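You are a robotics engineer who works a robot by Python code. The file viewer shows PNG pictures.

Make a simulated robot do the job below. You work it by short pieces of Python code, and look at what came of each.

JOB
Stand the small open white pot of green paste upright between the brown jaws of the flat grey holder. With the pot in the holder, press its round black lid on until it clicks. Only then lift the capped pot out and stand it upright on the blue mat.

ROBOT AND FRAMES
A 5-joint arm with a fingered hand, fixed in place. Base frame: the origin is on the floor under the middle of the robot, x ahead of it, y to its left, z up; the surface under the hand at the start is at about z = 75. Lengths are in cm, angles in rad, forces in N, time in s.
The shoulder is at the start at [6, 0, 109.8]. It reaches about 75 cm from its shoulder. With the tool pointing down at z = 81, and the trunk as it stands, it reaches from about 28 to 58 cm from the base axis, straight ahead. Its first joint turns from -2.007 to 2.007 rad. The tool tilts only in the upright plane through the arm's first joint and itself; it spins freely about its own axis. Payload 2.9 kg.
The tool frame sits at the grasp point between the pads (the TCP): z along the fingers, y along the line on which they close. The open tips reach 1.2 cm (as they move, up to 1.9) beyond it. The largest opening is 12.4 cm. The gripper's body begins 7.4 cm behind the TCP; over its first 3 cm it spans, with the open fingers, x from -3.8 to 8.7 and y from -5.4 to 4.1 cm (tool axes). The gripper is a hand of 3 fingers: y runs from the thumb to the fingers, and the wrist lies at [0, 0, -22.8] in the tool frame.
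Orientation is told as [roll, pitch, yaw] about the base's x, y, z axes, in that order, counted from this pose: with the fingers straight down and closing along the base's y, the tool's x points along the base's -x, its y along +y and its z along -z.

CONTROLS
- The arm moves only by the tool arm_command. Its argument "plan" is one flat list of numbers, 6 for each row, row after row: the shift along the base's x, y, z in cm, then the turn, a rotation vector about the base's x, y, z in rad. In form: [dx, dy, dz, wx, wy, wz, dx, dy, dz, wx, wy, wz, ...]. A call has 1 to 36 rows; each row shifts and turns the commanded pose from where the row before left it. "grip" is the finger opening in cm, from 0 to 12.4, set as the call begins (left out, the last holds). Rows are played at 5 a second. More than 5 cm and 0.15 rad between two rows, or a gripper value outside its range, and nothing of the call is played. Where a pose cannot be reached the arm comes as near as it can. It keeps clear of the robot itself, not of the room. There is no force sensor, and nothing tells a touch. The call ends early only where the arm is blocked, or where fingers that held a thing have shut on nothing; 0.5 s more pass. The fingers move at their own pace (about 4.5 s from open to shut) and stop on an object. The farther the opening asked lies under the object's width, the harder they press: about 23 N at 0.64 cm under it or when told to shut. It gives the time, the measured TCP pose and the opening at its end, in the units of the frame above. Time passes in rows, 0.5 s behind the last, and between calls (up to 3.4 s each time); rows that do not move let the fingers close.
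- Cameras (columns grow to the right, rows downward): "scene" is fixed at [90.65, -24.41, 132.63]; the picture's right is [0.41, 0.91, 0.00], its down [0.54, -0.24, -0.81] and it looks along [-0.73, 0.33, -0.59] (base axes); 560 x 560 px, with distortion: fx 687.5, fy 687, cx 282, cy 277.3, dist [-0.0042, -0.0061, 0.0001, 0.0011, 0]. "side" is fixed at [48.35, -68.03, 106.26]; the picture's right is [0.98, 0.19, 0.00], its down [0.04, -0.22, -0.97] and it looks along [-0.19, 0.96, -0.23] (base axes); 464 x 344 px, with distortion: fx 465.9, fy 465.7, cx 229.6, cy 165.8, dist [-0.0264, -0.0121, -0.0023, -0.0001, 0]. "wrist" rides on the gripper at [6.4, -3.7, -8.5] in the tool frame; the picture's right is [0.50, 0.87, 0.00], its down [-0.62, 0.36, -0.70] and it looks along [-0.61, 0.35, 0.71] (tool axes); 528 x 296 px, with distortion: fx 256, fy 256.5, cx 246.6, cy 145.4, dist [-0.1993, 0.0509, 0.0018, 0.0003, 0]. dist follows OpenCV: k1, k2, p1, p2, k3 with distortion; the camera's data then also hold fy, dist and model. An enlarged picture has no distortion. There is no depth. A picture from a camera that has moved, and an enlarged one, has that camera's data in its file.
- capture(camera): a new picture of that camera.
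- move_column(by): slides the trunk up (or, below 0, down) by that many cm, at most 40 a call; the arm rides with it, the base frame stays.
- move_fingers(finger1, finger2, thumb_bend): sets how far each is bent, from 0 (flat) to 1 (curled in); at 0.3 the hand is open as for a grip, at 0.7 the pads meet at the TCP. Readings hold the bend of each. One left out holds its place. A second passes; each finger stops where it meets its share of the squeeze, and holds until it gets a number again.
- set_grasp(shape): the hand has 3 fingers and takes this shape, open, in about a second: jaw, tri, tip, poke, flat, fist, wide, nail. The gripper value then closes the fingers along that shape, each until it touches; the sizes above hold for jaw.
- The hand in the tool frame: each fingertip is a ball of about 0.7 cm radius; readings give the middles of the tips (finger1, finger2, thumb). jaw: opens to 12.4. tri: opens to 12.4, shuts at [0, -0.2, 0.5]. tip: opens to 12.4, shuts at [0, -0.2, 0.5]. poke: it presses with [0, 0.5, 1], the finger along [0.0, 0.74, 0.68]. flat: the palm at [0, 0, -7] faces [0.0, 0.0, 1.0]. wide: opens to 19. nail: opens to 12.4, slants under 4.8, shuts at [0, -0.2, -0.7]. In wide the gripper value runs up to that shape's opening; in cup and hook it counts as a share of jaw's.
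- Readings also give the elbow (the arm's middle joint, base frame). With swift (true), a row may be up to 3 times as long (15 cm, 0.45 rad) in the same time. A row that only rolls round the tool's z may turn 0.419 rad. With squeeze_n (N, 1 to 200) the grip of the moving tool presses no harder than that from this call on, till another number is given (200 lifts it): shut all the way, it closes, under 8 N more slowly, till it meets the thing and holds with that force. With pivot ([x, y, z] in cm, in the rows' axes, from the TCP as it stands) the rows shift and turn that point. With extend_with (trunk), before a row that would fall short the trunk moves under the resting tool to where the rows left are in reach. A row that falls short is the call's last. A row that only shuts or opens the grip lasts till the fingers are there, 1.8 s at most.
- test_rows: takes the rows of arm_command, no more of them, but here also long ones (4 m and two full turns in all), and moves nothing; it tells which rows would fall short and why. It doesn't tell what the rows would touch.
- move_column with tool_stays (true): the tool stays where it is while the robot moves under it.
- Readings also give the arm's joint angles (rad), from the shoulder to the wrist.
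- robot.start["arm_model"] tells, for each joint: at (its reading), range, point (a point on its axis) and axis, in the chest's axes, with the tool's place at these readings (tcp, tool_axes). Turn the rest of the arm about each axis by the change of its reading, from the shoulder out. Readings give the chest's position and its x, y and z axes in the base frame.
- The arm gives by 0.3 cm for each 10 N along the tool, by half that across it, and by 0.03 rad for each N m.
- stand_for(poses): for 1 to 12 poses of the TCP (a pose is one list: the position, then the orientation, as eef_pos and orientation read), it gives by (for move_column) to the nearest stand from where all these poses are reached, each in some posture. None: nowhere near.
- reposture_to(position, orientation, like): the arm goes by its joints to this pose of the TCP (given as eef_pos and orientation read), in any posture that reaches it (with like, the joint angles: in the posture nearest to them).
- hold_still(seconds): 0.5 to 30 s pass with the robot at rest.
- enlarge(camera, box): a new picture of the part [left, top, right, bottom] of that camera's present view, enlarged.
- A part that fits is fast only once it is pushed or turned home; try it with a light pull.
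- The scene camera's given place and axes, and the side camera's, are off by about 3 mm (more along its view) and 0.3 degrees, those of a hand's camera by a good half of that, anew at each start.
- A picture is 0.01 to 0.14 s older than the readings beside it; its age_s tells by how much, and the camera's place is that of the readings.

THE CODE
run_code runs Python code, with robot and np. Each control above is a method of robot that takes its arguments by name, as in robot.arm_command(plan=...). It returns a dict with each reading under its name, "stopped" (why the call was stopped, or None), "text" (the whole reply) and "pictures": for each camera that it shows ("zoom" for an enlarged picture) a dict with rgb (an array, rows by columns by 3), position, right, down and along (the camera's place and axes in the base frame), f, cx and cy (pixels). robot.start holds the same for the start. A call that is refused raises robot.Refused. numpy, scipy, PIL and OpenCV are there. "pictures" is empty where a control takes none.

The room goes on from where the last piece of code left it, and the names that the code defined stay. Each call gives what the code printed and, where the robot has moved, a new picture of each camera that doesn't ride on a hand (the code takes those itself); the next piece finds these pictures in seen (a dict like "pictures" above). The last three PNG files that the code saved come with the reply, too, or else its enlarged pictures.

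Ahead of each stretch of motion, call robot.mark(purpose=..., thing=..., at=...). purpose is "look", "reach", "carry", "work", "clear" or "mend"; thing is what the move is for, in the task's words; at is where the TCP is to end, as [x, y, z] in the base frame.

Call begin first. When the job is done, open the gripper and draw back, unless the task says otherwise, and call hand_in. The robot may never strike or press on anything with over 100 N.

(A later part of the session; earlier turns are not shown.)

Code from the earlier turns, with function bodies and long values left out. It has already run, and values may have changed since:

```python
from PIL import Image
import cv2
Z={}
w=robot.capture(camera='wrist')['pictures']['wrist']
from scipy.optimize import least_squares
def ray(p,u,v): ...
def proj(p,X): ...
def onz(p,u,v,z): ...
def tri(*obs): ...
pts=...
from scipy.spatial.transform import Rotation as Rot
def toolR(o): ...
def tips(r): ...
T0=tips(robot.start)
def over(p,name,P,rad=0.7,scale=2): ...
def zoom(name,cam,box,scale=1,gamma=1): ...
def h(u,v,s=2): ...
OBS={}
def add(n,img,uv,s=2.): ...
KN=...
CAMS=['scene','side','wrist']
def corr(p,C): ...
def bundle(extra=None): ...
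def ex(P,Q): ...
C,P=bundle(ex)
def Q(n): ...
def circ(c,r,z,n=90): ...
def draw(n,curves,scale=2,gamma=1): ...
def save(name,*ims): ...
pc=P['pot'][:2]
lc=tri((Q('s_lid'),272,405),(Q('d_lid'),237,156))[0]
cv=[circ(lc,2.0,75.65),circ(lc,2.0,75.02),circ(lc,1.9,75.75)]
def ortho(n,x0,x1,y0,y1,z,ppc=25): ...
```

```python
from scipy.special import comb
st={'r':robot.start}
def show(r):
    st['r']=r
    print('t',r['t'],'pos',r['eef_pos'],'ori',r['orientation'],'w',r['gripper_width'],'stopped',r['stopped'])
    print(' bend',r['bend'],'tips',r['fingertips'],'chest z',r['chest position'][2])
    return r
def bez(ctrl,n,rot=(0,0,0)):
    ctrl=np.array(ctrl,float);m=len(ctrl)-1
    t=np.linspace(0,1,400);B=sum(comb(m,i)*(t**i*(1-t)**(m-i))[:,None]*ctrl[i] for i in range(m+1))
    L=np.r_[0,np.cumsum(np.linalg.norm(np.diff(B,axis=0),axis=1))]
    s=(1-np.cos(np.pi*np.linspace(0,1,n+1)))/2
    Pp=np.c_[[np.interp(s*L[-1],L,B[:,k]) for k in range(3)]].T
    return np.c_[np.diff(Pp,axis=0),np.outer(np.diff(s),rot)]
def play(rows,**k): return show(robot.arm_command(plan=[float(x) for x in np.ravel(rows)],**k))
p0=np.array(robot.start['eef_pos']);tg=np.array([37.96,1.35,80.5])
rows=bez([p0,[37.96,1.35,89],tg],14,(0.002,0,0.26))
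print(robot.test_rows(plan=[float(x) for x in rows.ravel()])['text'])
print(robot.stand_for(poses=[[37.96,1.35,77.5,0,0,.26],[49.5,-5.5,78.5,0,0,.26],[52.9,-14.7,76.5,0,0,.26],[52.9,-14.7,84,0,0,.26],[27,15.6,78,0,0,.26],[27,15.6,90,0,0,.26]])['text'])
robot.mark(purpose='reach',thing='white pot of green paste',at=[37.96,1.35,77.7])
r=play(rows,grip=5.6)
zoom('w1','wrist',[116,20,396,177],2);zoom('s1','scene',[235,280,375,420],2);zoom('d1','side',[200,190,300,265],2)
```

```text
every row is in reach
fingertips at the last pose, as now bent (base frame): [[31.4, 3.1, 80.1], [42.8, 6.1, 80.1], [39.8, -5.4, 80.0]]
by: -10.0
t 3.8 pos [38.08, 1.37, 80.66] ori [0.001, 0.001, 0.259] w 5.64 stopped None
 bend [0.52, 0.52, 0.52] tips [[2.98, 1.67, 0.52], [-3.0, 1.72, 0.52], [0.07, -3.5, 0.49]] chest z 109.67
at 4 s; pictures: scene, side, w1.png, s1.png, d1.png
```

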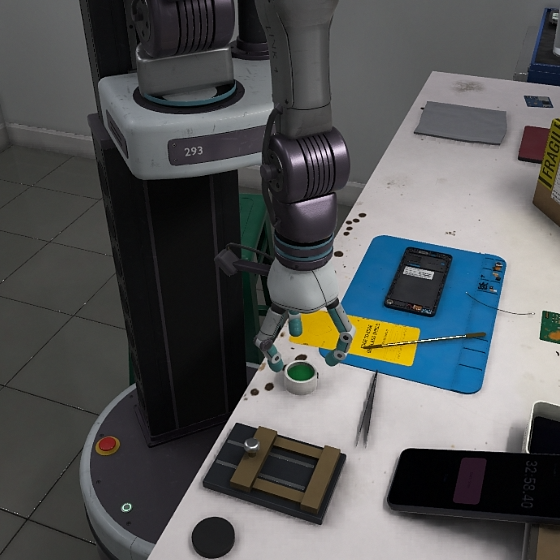

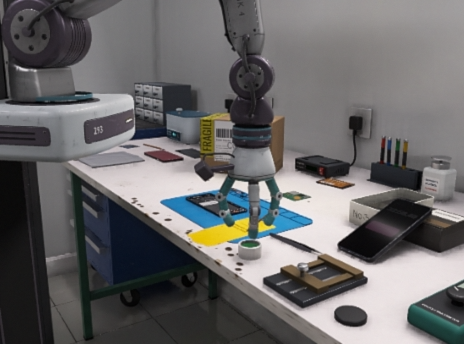

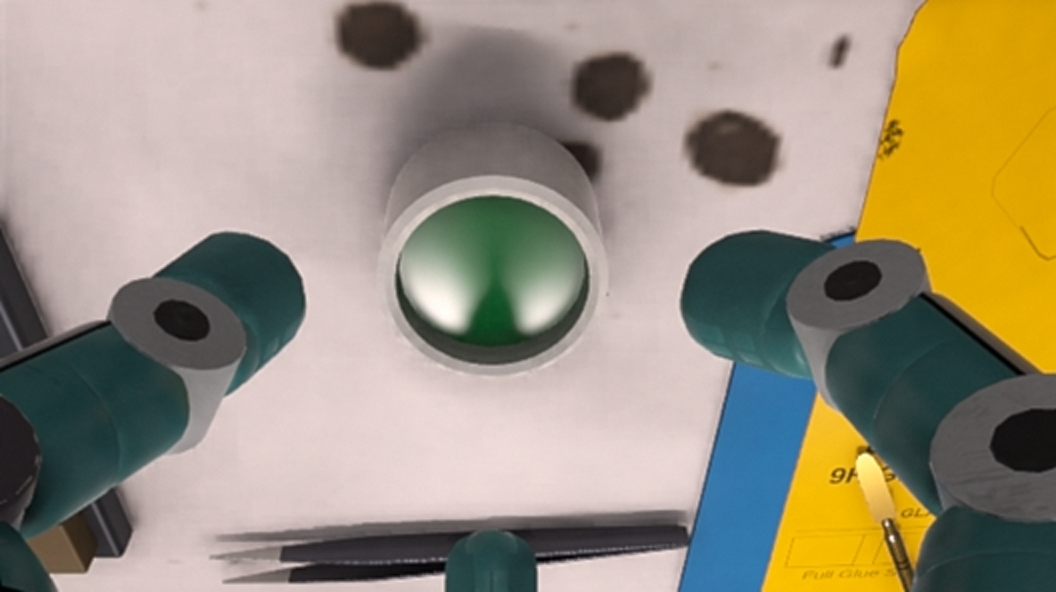

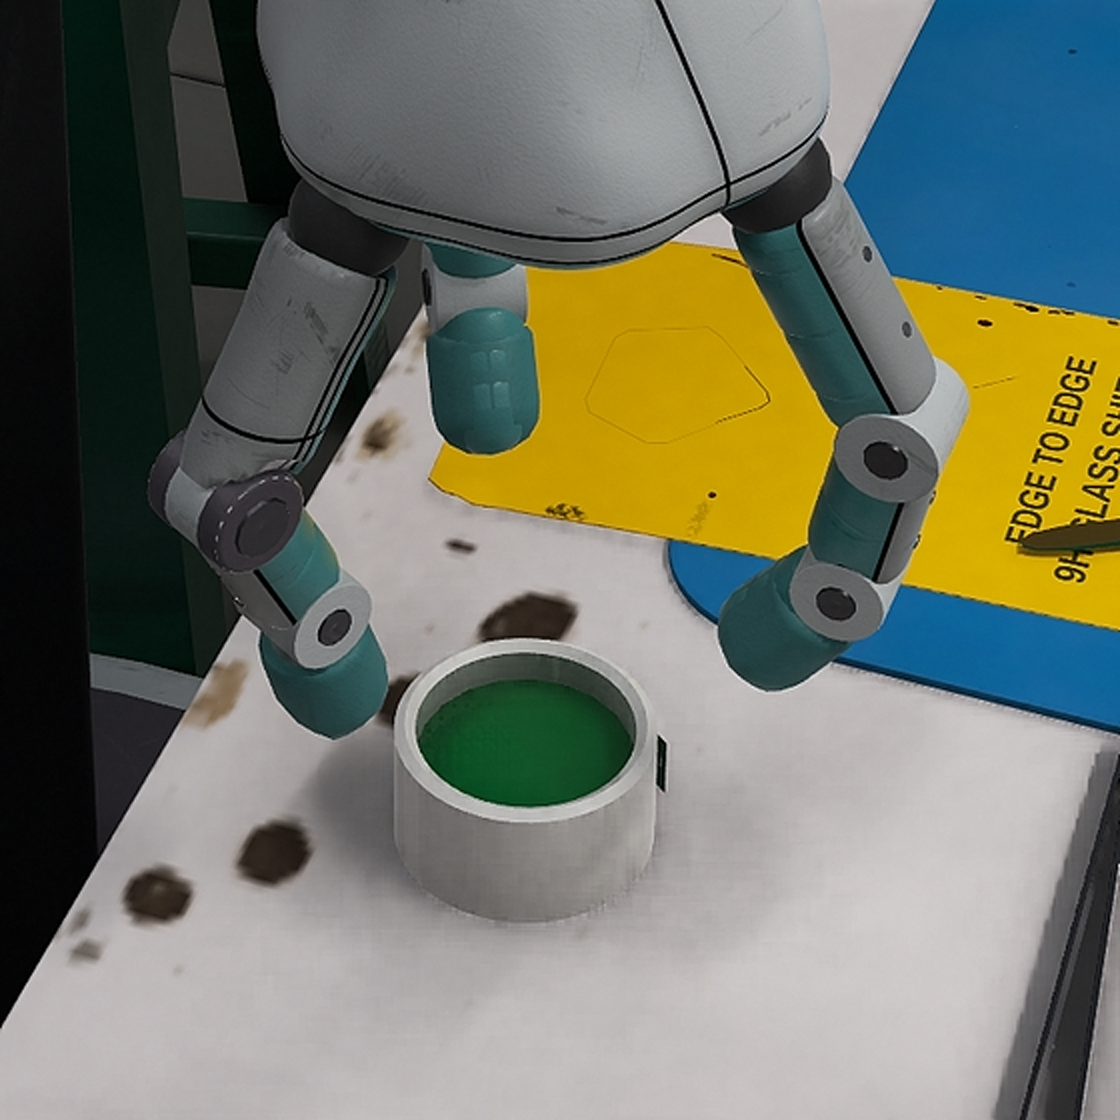

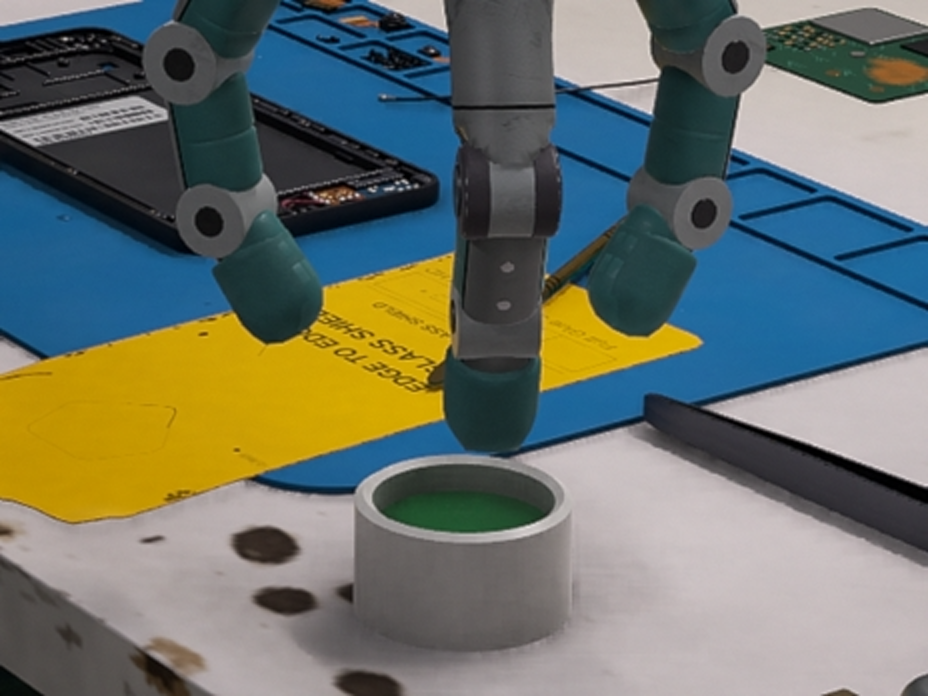

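```python
r1=r;T1=tips(r1)
add('pot','w1',h(493,277),2)
add('spot1','w1',h(378,35),1.5)
add('spot2','w1',h(732,149),1.5);add('spot2','d1',h(265,543),1.5);add('spot2','s1',h(528,622),2)
add('spot3','w1',h(610,86),1.5);add('spot3','d1',h(285,600),1.5)
add('dash','w1',h(839,51),1);add('dash','d1',h(152,539),1);add('dash','s1',h(461,545),1)
add('f1d1','w1',h(853,280),1);add('f1d1','d1',h(208,221),1)
add('f2d1','s1',h(836,603),1);add('f2d1','d1',h(703,215),1)
add('f2p1','s1',h(886,460),1);add('f2p1','d1',h(736,55),1)
for X,a,b,c in zip(T1,[(484,404),(771,638),(334,686)],[(281,303),(632,297),(491,408)],[(748,297),(491,572),(236,299)]):
    KN+= [(X,'s1',*h(*a),4),(X,'d1',*h(*b),3),(X,'w1',*h(*c),4)]
def ex2(P,Q):
    r=ex(P,Q);zs=np.array([P[k][2] for k in ['spot1','spot2','spot3','dash']]);return r+list((zs-zs.mean())/.02)
C,P=bundle(ex2)
for k,v in P.items(): print(k,v)
zoom('s_hold2','scene',[235,420,335,520],2,.6)
cur=np.array(r['eef_pos'])
for t in ([52.9,-14.7,76.2],[52.9,-14.7,82],[49.5,-5.5,78],[27,15.6,77.5],[27,15.6,90]):
    print(t,robot.test_rows(plan=[*map(float,np.array(t)-cur),0,0,0])['text'])
```

```text
rms 0.49641915675019654 2.6637138453663747
scene [-0.28 -0.28  1.33] [ 0.28 -0.13 -0.01]
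side [ 0.06 -0.1   0.41] [-0.09 -0.   -0.02]
wrist [ 0.06 -0.02 -0.17] [ 0.04 -0.1  -0.14]
jawA far-left top [43.54 -6.12 76.9 ]
jawA far-right top [45.01 -4.66 76.9 ]
jawA near-left top [ 48.8  -11.43  76.85]
jawA near-right top [50.3  -9.96 76.87]
jawB far-left [48.67 -1.   76.9 ]
jawB far-right [49.84  0.2  76.89]
jawB near-left [54.02 -6.28 76.9 ]
jawB near-right [55.17 -5.09 76.9 ]
base near-left top [ 47.07 -13.68  76.01]
base near-left bot [ 47.12 -13.7   75.2 ]
base far-left top [41.31 -7.85 75.98]
base near-right top [55.78 -4.97 76.06]
base near-right bot [55.81 -5.01 75.23]
pot [38.01  1.35 77.01]
spot1 [36.98 -2.16 75.07]
st1 [50.03 -2.94 76.07]
st2 [52.   -4.94 76.07]
st3 [43.39 -9.67 76.08]
st4 [ 45.37 -11.63  76.07]
cab1 [31.81 29.37 75.24]
spudA [35.94 10.77 75.33]
spudB [40.14 26.2  75.44]
cab2 [39.06 34.81 75.03]
mark [46.33 32.12 75.07]
wd [28.21 32.36 74.94]
th_d_out [33.89 12.92 97.27]
th_p_out [34.01 13.9  99.99]
f2_d [39.14 22.19 97.2 ]
f2_p [38.33 21.68 99.88]
f1_d [27.14 22.33 97.21]
f1_p [27.94 21.81 99.91]
spot2 [34.14  3.24 75.07]
spot3 [34.95  0.96 75.07]
dash [32.1   3.09 75.07]
f1d1 [33.38  1.92 81.6 ]
f2d1 [41.77  4.12 81.54]
f2p1 [42.26  4.45 84.38]
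[52.9, -14.7, 76.2] every row is in reach
fingertips at the last pose, as now bent (base frame): [[49.5, -13.9, 75.6], [55.3, -12.3, 75.6], [53.7, -18.1, 75.6]]
[52.9, -14.7, 82] every row is in reach
fingertips at the last pose, as now bent (base frame): [[49.5, -13.9, 81.4], [55.3, -12.3, 81.4], [53.7, -18.1, 81.4]]
[49.5, -5.5, 78] every row is in reach
fingertips at the last pose, as now bent (base frame): [[46.1, -4.7, 77.4], [51.9, -3.1, 77.4], [50.3, -8.9, 77.4]]
[27, 15.6, 77.5] every row is in reach
fingertips at the last pose, as now bent (base frame): [[23.6, 16.4, 76.9], [29.4, 18.0, 76.9], [27.8, 12.2, 76.9]]
[27, 15.6, 90] every row is in reach
fingertips at the last pose, as now bent (base frame): [[23.6, 16.4, 89.4], [29.4, 18.0, 89.4], [27.8, 12.2, 89.4]]
at 4 s; pictures: scene, side, s_hold2.png
```

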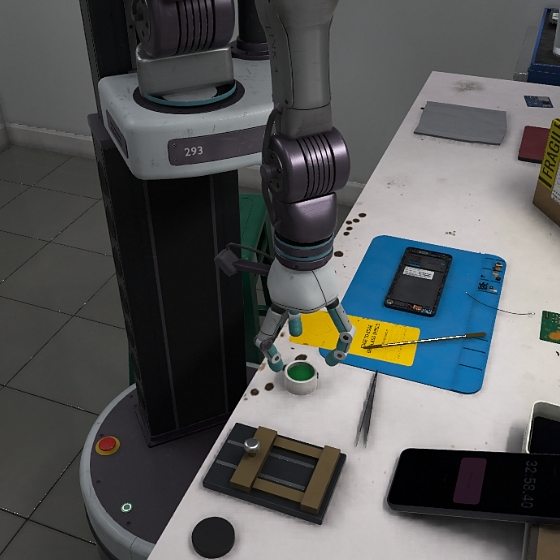

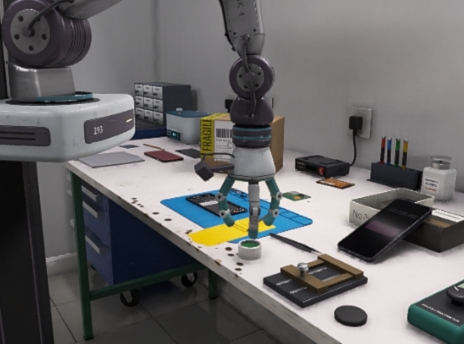

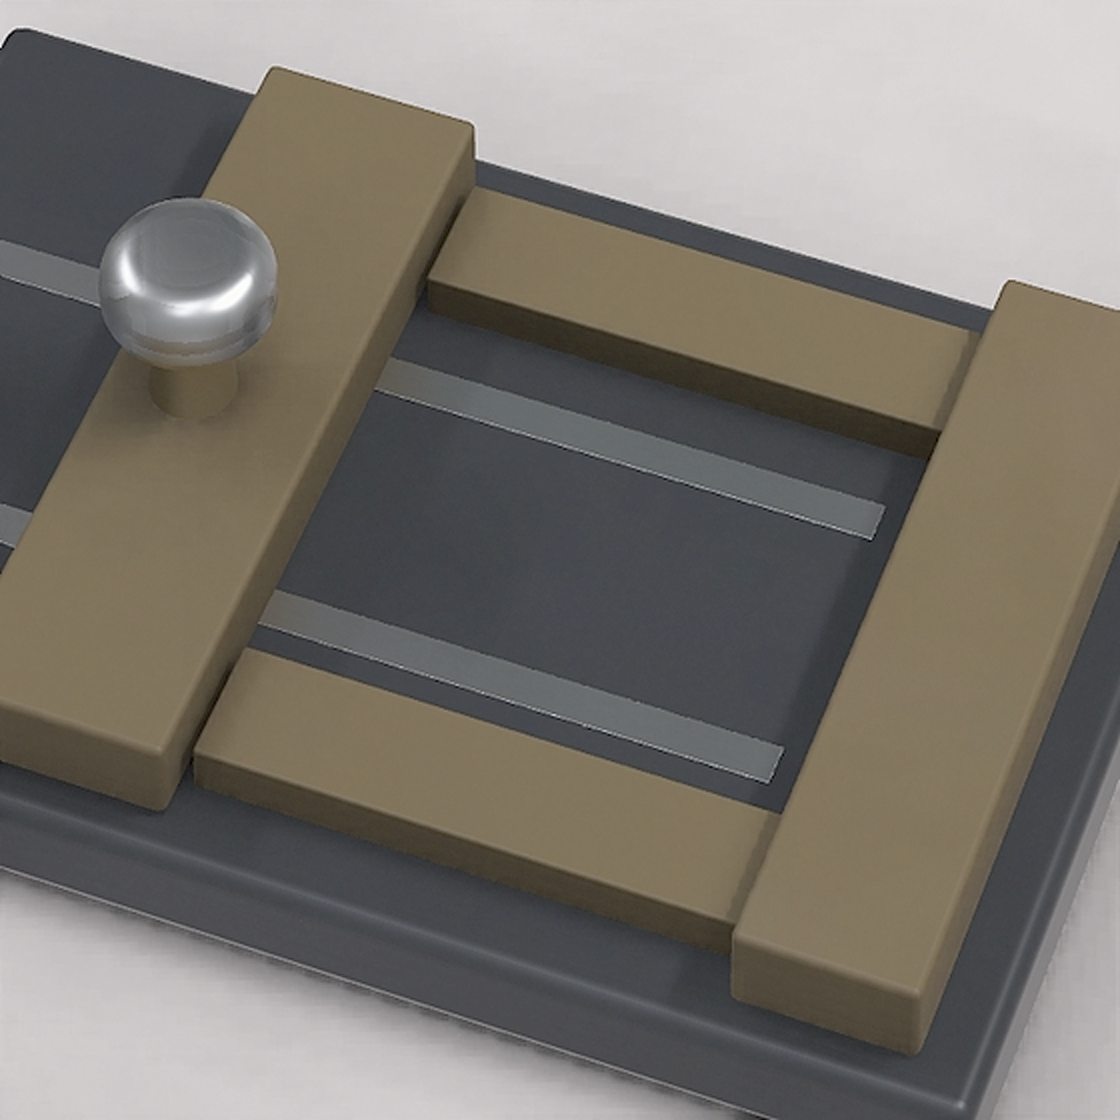

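```python
q=Q('s_hold2');E=np.array([onz(q,*h(*a),76.56) for a in [(430,277),(940,432),(245,648),(780,815)]])
u=np.array([1,1,0])/2**.5;v=np.array([1,-1,0])/2**.5
print(E,E@u,E@v)
print([ (k,round(P[k]@u,2),round(P[k]@v,2)) for k in P if k.startswith(('jaw','st'))])
robot.mark(purpose='reach',thing='white pot of green paste',at=[38.01,1.35,77.15])
cur=np.array(st['r']['eef_pos'])
r=play(bez([cur,[38.01,1.35,77.15]],5),grip=4.8)
r=play(np.zeros((1,6)),grip=0,squeeze_n=10)
zoom('w2','wrist',[116,60,396,217],2);zoom('d2','side',[210,215,290,275],2)
```

```text
[[46.18 -5.67 76.56]
 [49.7  -2.2  76.56]
 [49.3  -8.81 76.56]
 [52.8  -5.3  76.56]] [28.64 33.59 28.63 33.58] [36.67 36.7  41.09 41.08]
[('jawA far-left top', np.float64(26.46), np.float64(35.12)), ('jawA far-right top', np.float64(28.53), np.float64(35.13)), ('jawA near-left top', np.float64(26.42), np.float64(42.59)), ('jawA near-right top', np.float64(28.52), np.float64(42.61)), ('jawB far-left', np.float64(33.71), np.float64(35.12)), ('jawB far-right', np.float64(35.38), np.float64(35.11)), ('jawB near-left', np.float64(33.76), np.float64(42.64)), ('jawB near-right', np.float64(35.41), np.float64(42.61)), ('st1', np.float64(33.3), np.float64(37.46)), ('st2', np.float64(33.28), np.float64(40.26)), ('st3', np.float64(23.84), np.float64(37.52)), ('st4', np.float64(23.86), np.float64(40.3))]
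t 5.3 pos [37.85, 1.33, 77.09] ori [0.001, 0.001, 0.259] w 4.72 stopped None
 bend [0.55, 0.55, 0.55] tips [[2.62, 1.55, 0.46], [-2.56, 1.46, 0.58], [0.06, -3.06, 0.49]] chest z 109.67
t 6.7 pos [37.89, 1.33, 77.04] ori [0.001, 0.001, 0.259] w 3.24 stopped None
 bend [0.6, 0.59, 0.6] tips [[1.82, 1.19, 0.43], [-2.11, 1.2, 0.49], [-0.03, -2.21, 0.49]] chest z 109.67
at 7 s; pictures: scene, side, w2.png, d2.png
```

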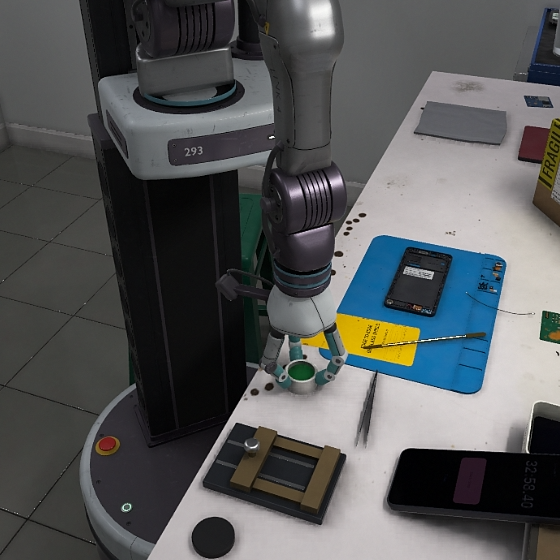

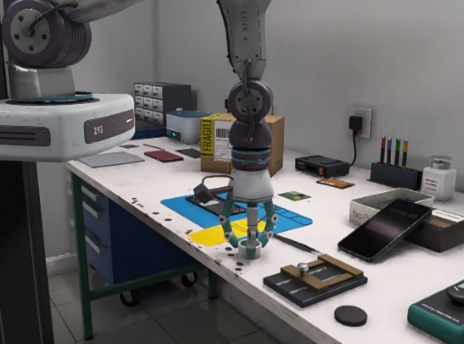

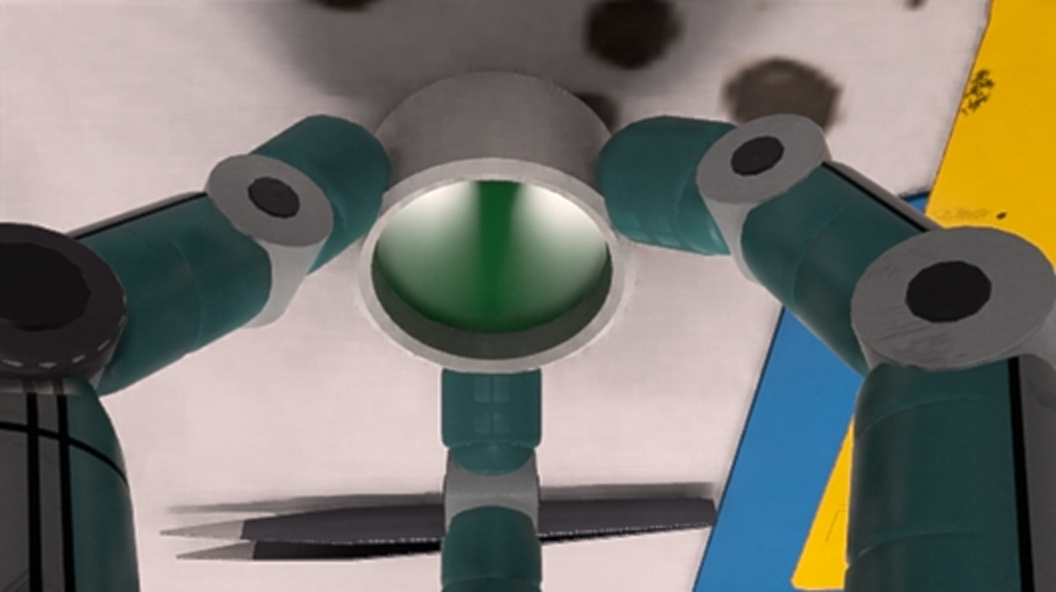

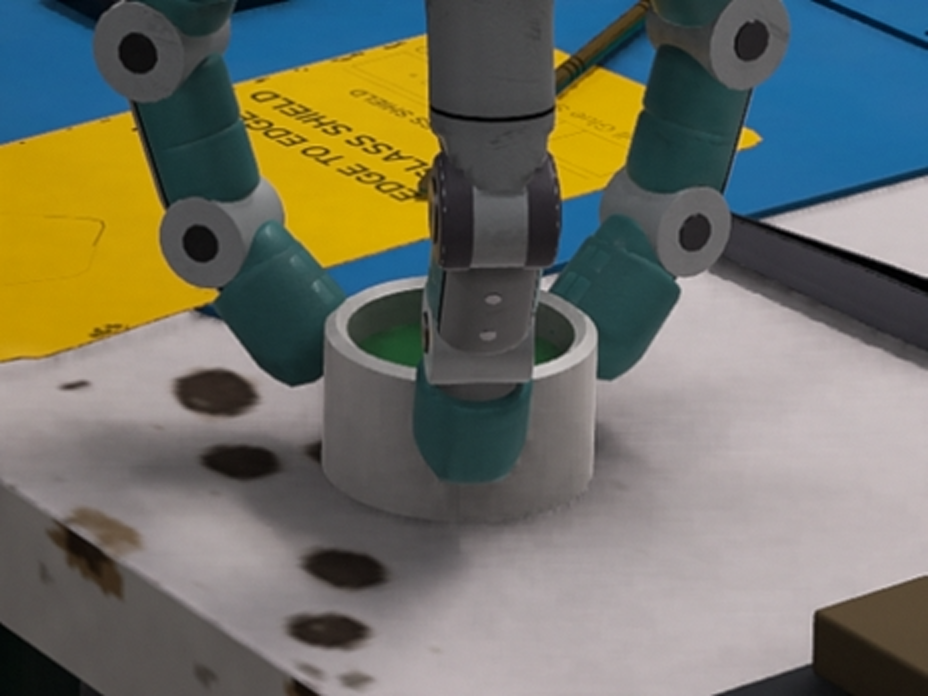

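```python
cmd=np.array([37.89,1.33,76.99])
def go(ctrl,n,rot=(0,0,0),**k):
    global cmd
    rows=bez([cmd]+[np.array(c,float) for c in ctrl],n,rot)
    r=play(rows,**k);cmd=np.array(ctrl[-1],float);print(' cmd',cmd);return r
r2=r
robot.mark(purpose='carry',thing='white pot of green paste',at=[49.48,-5.5,78.05])
r=go([[37.89,1.33,83.5],[49.48,-5.5,84.5],[49.48,-5.5,79.5]],13)
zoom('w3','wrist',[116,60,396,217],2,.7);zoom('s3','scene',[235,400,335,500],2,.7);zoom('d3','side',[275,235,365,302],2,.7)
```

```text
t 9.8 pos [49.49, -5.36, 79.47] ori [0.001, 0.001, 0.259] w 3.27 stopped None
 bend [0.6, 0.59, 0.6] tips [[1.97, 1.1, 0.51], [-2.11, 1.2, 0.49], [-0.03, -2.21, 0.49]] chest z 109.67
 cmd [49.48 -5.5  79.5 ]
at 10 s; pictures: scene, side, w3.png, s3.png, d3.png
```

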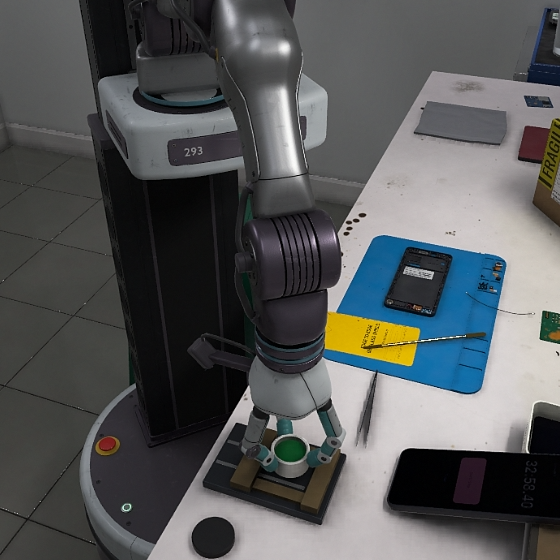

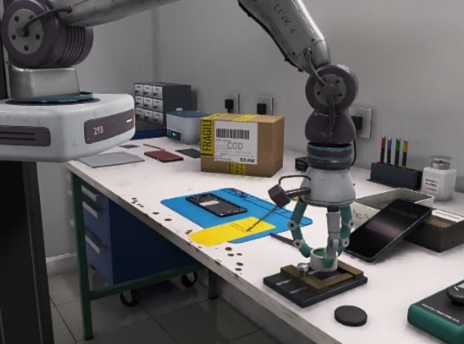

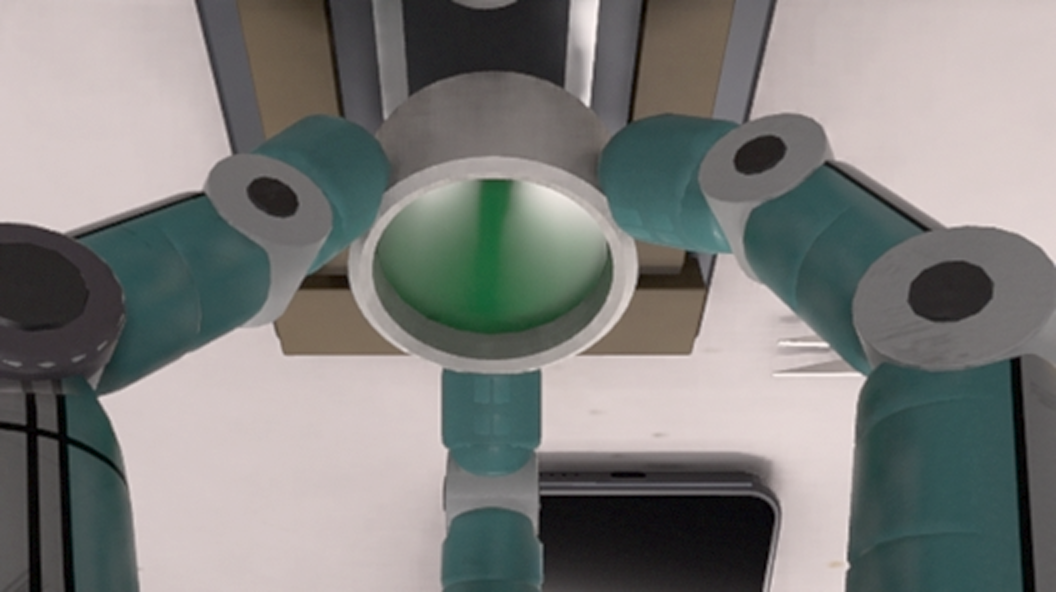

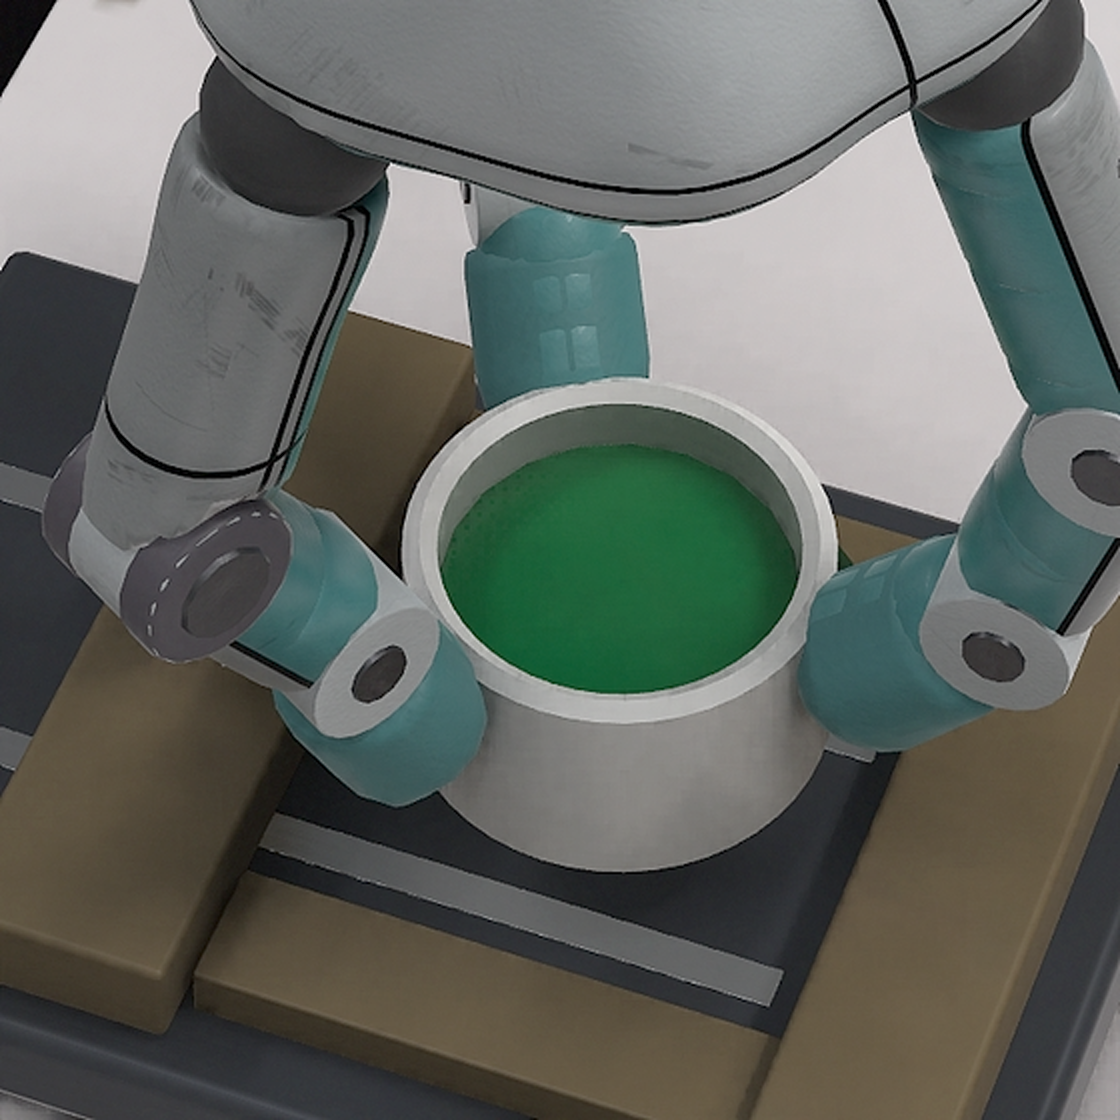

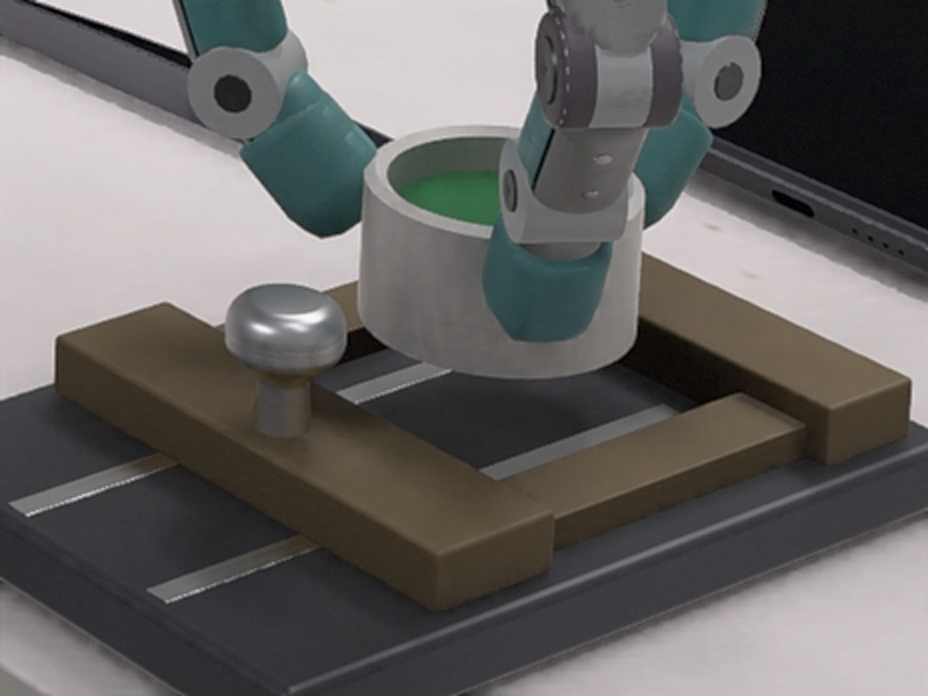

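```python
r3=r
X,e=tri((Q('s3'),*h(619,548)),(Q('d3'),*h(503,177)));print(X,e,X@u,X@v)
print(tri((Q('s3'),*h(619,548)),(Q('d3'),*h(503,177)),(Q('w3'),*h(494,277))))
cv=[circ(X,1.9,X[2]-.1),circ(X,1.9,X[2]-2.0),circ(X,1.9,76.05)]
save('a',draw('s3',cv,gamma=.7)[300:1100,200:1000],draw('d3',cv,gamma=.7)[50:600,250:750])
save('b',draw('w3',cv+[np.array([P[k] for k in P if k.startswith('jaw')])],gamma=.7))
```

```text
[49.57 -5.35 79.47] [0.03, 0.03] 31.26826186406913 38.834304422765186
(array([49.52, -5.29, 79.41]), [0.05, 0.06, 0.06])
at 10 s; pictures: a.png, b.png
```

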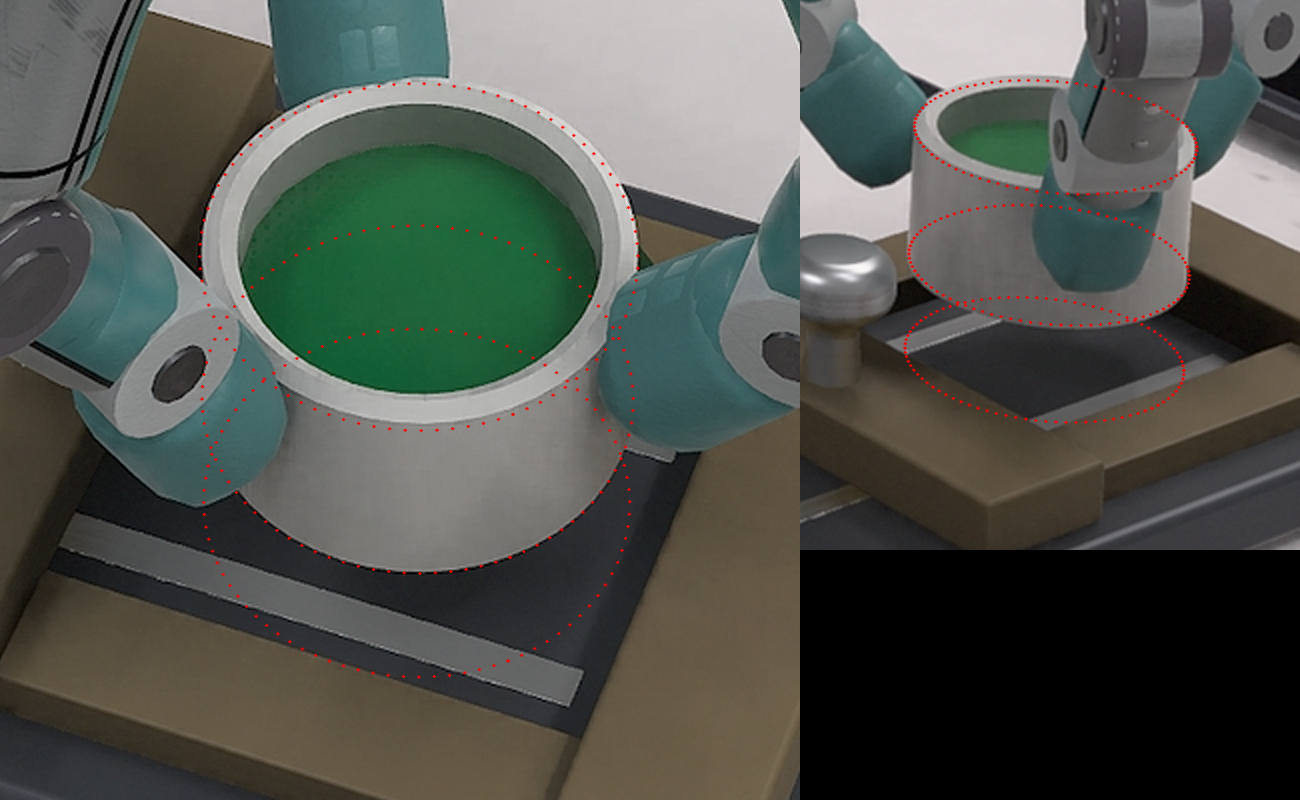

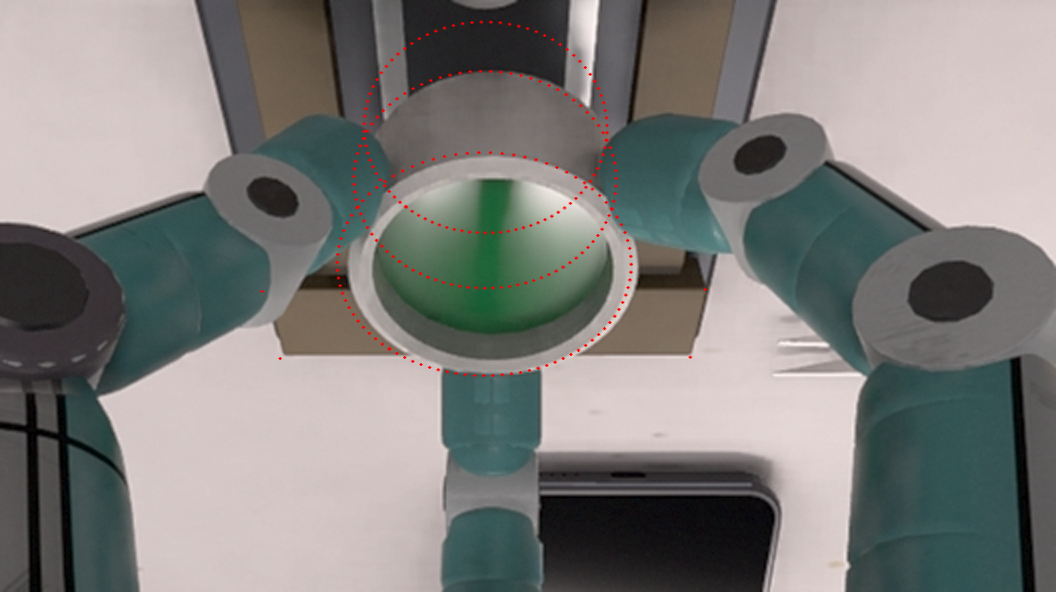

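```python
robot.mark(purpose='carry',thing='white pot of green paste',at=[49.35,-5.68,78.06])
r=go([[49.35,-5.68,78.06]],5)
zoom('s4','scene',[235,410,335,510],2,.7);zoom('d4','side',[275,235,365,302],2,.7)
X4=X+[-.13,-.18,-1.42]
cv=[circ(X4,1.9,X4[2]-.1),circ(X4,1.9,76.05)]
save('s4',draw('s4',cv,gamma=.7));save('d4',draw('d4',cv,gamma=.7))
```

```text
t 11.3 pos [49.33, -5.75, 78.09] ori [0.001, 0.001, 0.259] w 3.28 stopped None
 bend [0.6, 0.59, 0.6] tips [[1.97, 1.1, 0.51], [-2.11, 1.2, 0.49], [-0.03, -2.21, 0.49]] chest z 109.67
 cmd [49.35 -5.68 78.06]
at 11 s; pictures: scene, side, s4.png, d4.png
```

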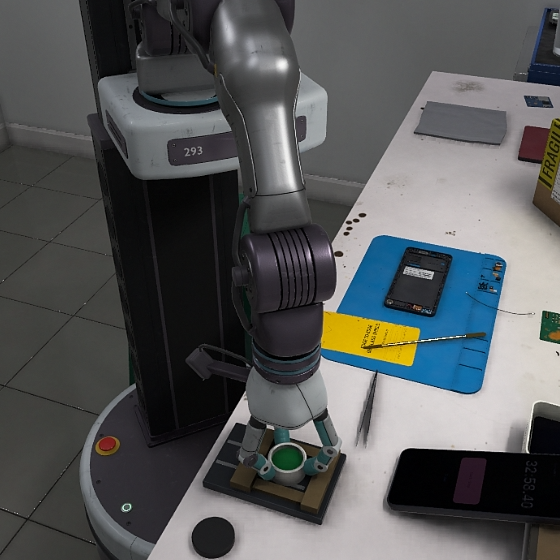

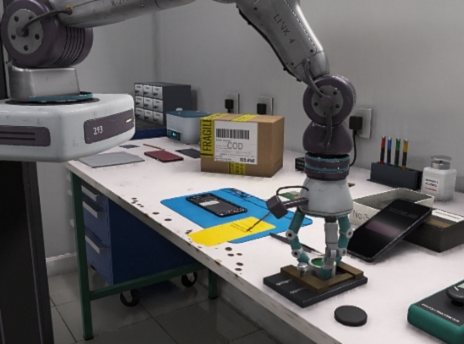

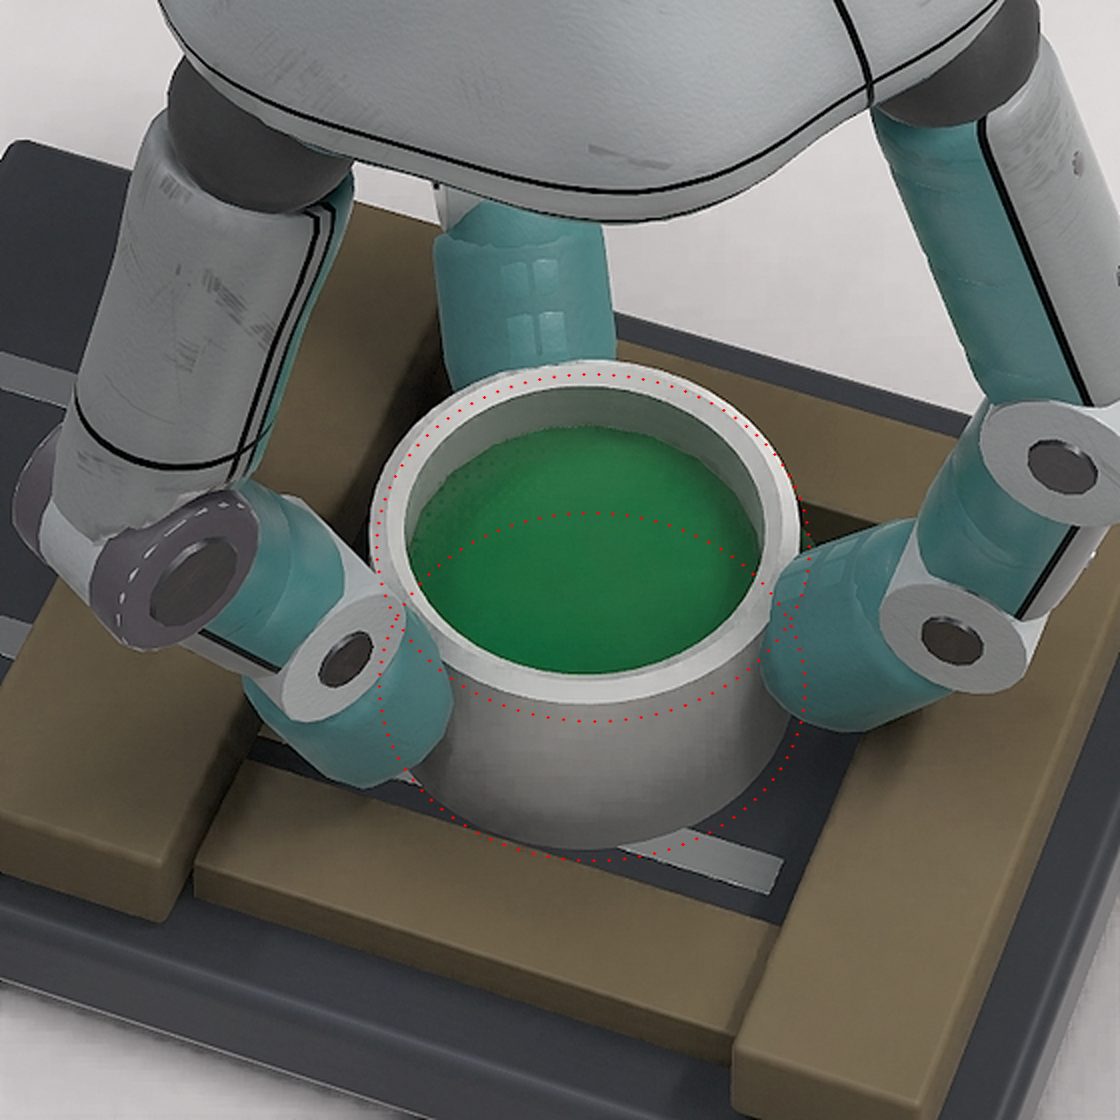

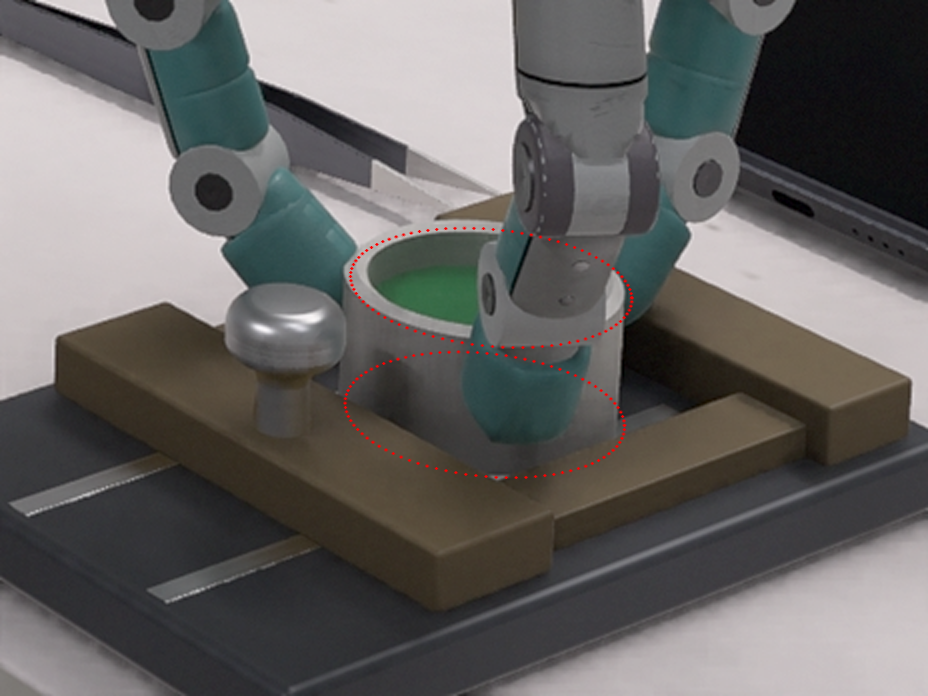

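```python
lc=tri((Q('s_lid'),272,407),(Q('d_lid'),237,156))[0];print(lc)
robot.mark(purpose='clear',thing='white pot of green paste',at=[49.35,-5.68,78.06])
r=play(np.zeros((1,6)),grip=5.0)
robot.mark(purpose='reach',thing='round black lid',at=[float(lc[0]),float(lc[1]),76.3])
r=go([[49.35,-5.68,82],[49.35,-5.68,83],[lc[0]+.5,-9,83],[lc[0],lc[1],82.5],[lc[0],lc[1],78.3]],13)
zoom('w5','wrist',[116,40,396,197],2,.7);zoom('s5','scene',[160,450,270,560],2,.7);zoom('d5','side',[305,270,395,337],2,.7)
```

```text
[ 52.96 -14.71  75.75]
t 12.8 pos [49.34, -5.79, 78.12] ori [0.001, 0.0, 0.259] w 5.01 stopped None
 bend [0.54, 0.54, 0.54] tips [[2.76, 1.62, 0.48], [-2.85, 1.65, 0.4], [-0.02, -3.25, 0.52]] chest z 109.67
t 15.7 pos [53.03, -14.75, 78.41] ori [0.001, 0.001, 0.259] w 5.03 stopped None
 bend [0.54, 0.54, 0.54] tips [[2.76, 1.62, 0.48], [-2.78, 1.57, 0.51], [-0.02, -3.25, 0.52]] chest z 109.82
 cmd [ 52.96 -14.71  78.3 ]
at 16 s; pictures: scene, side, w5.png, s5.png, d5.png
```

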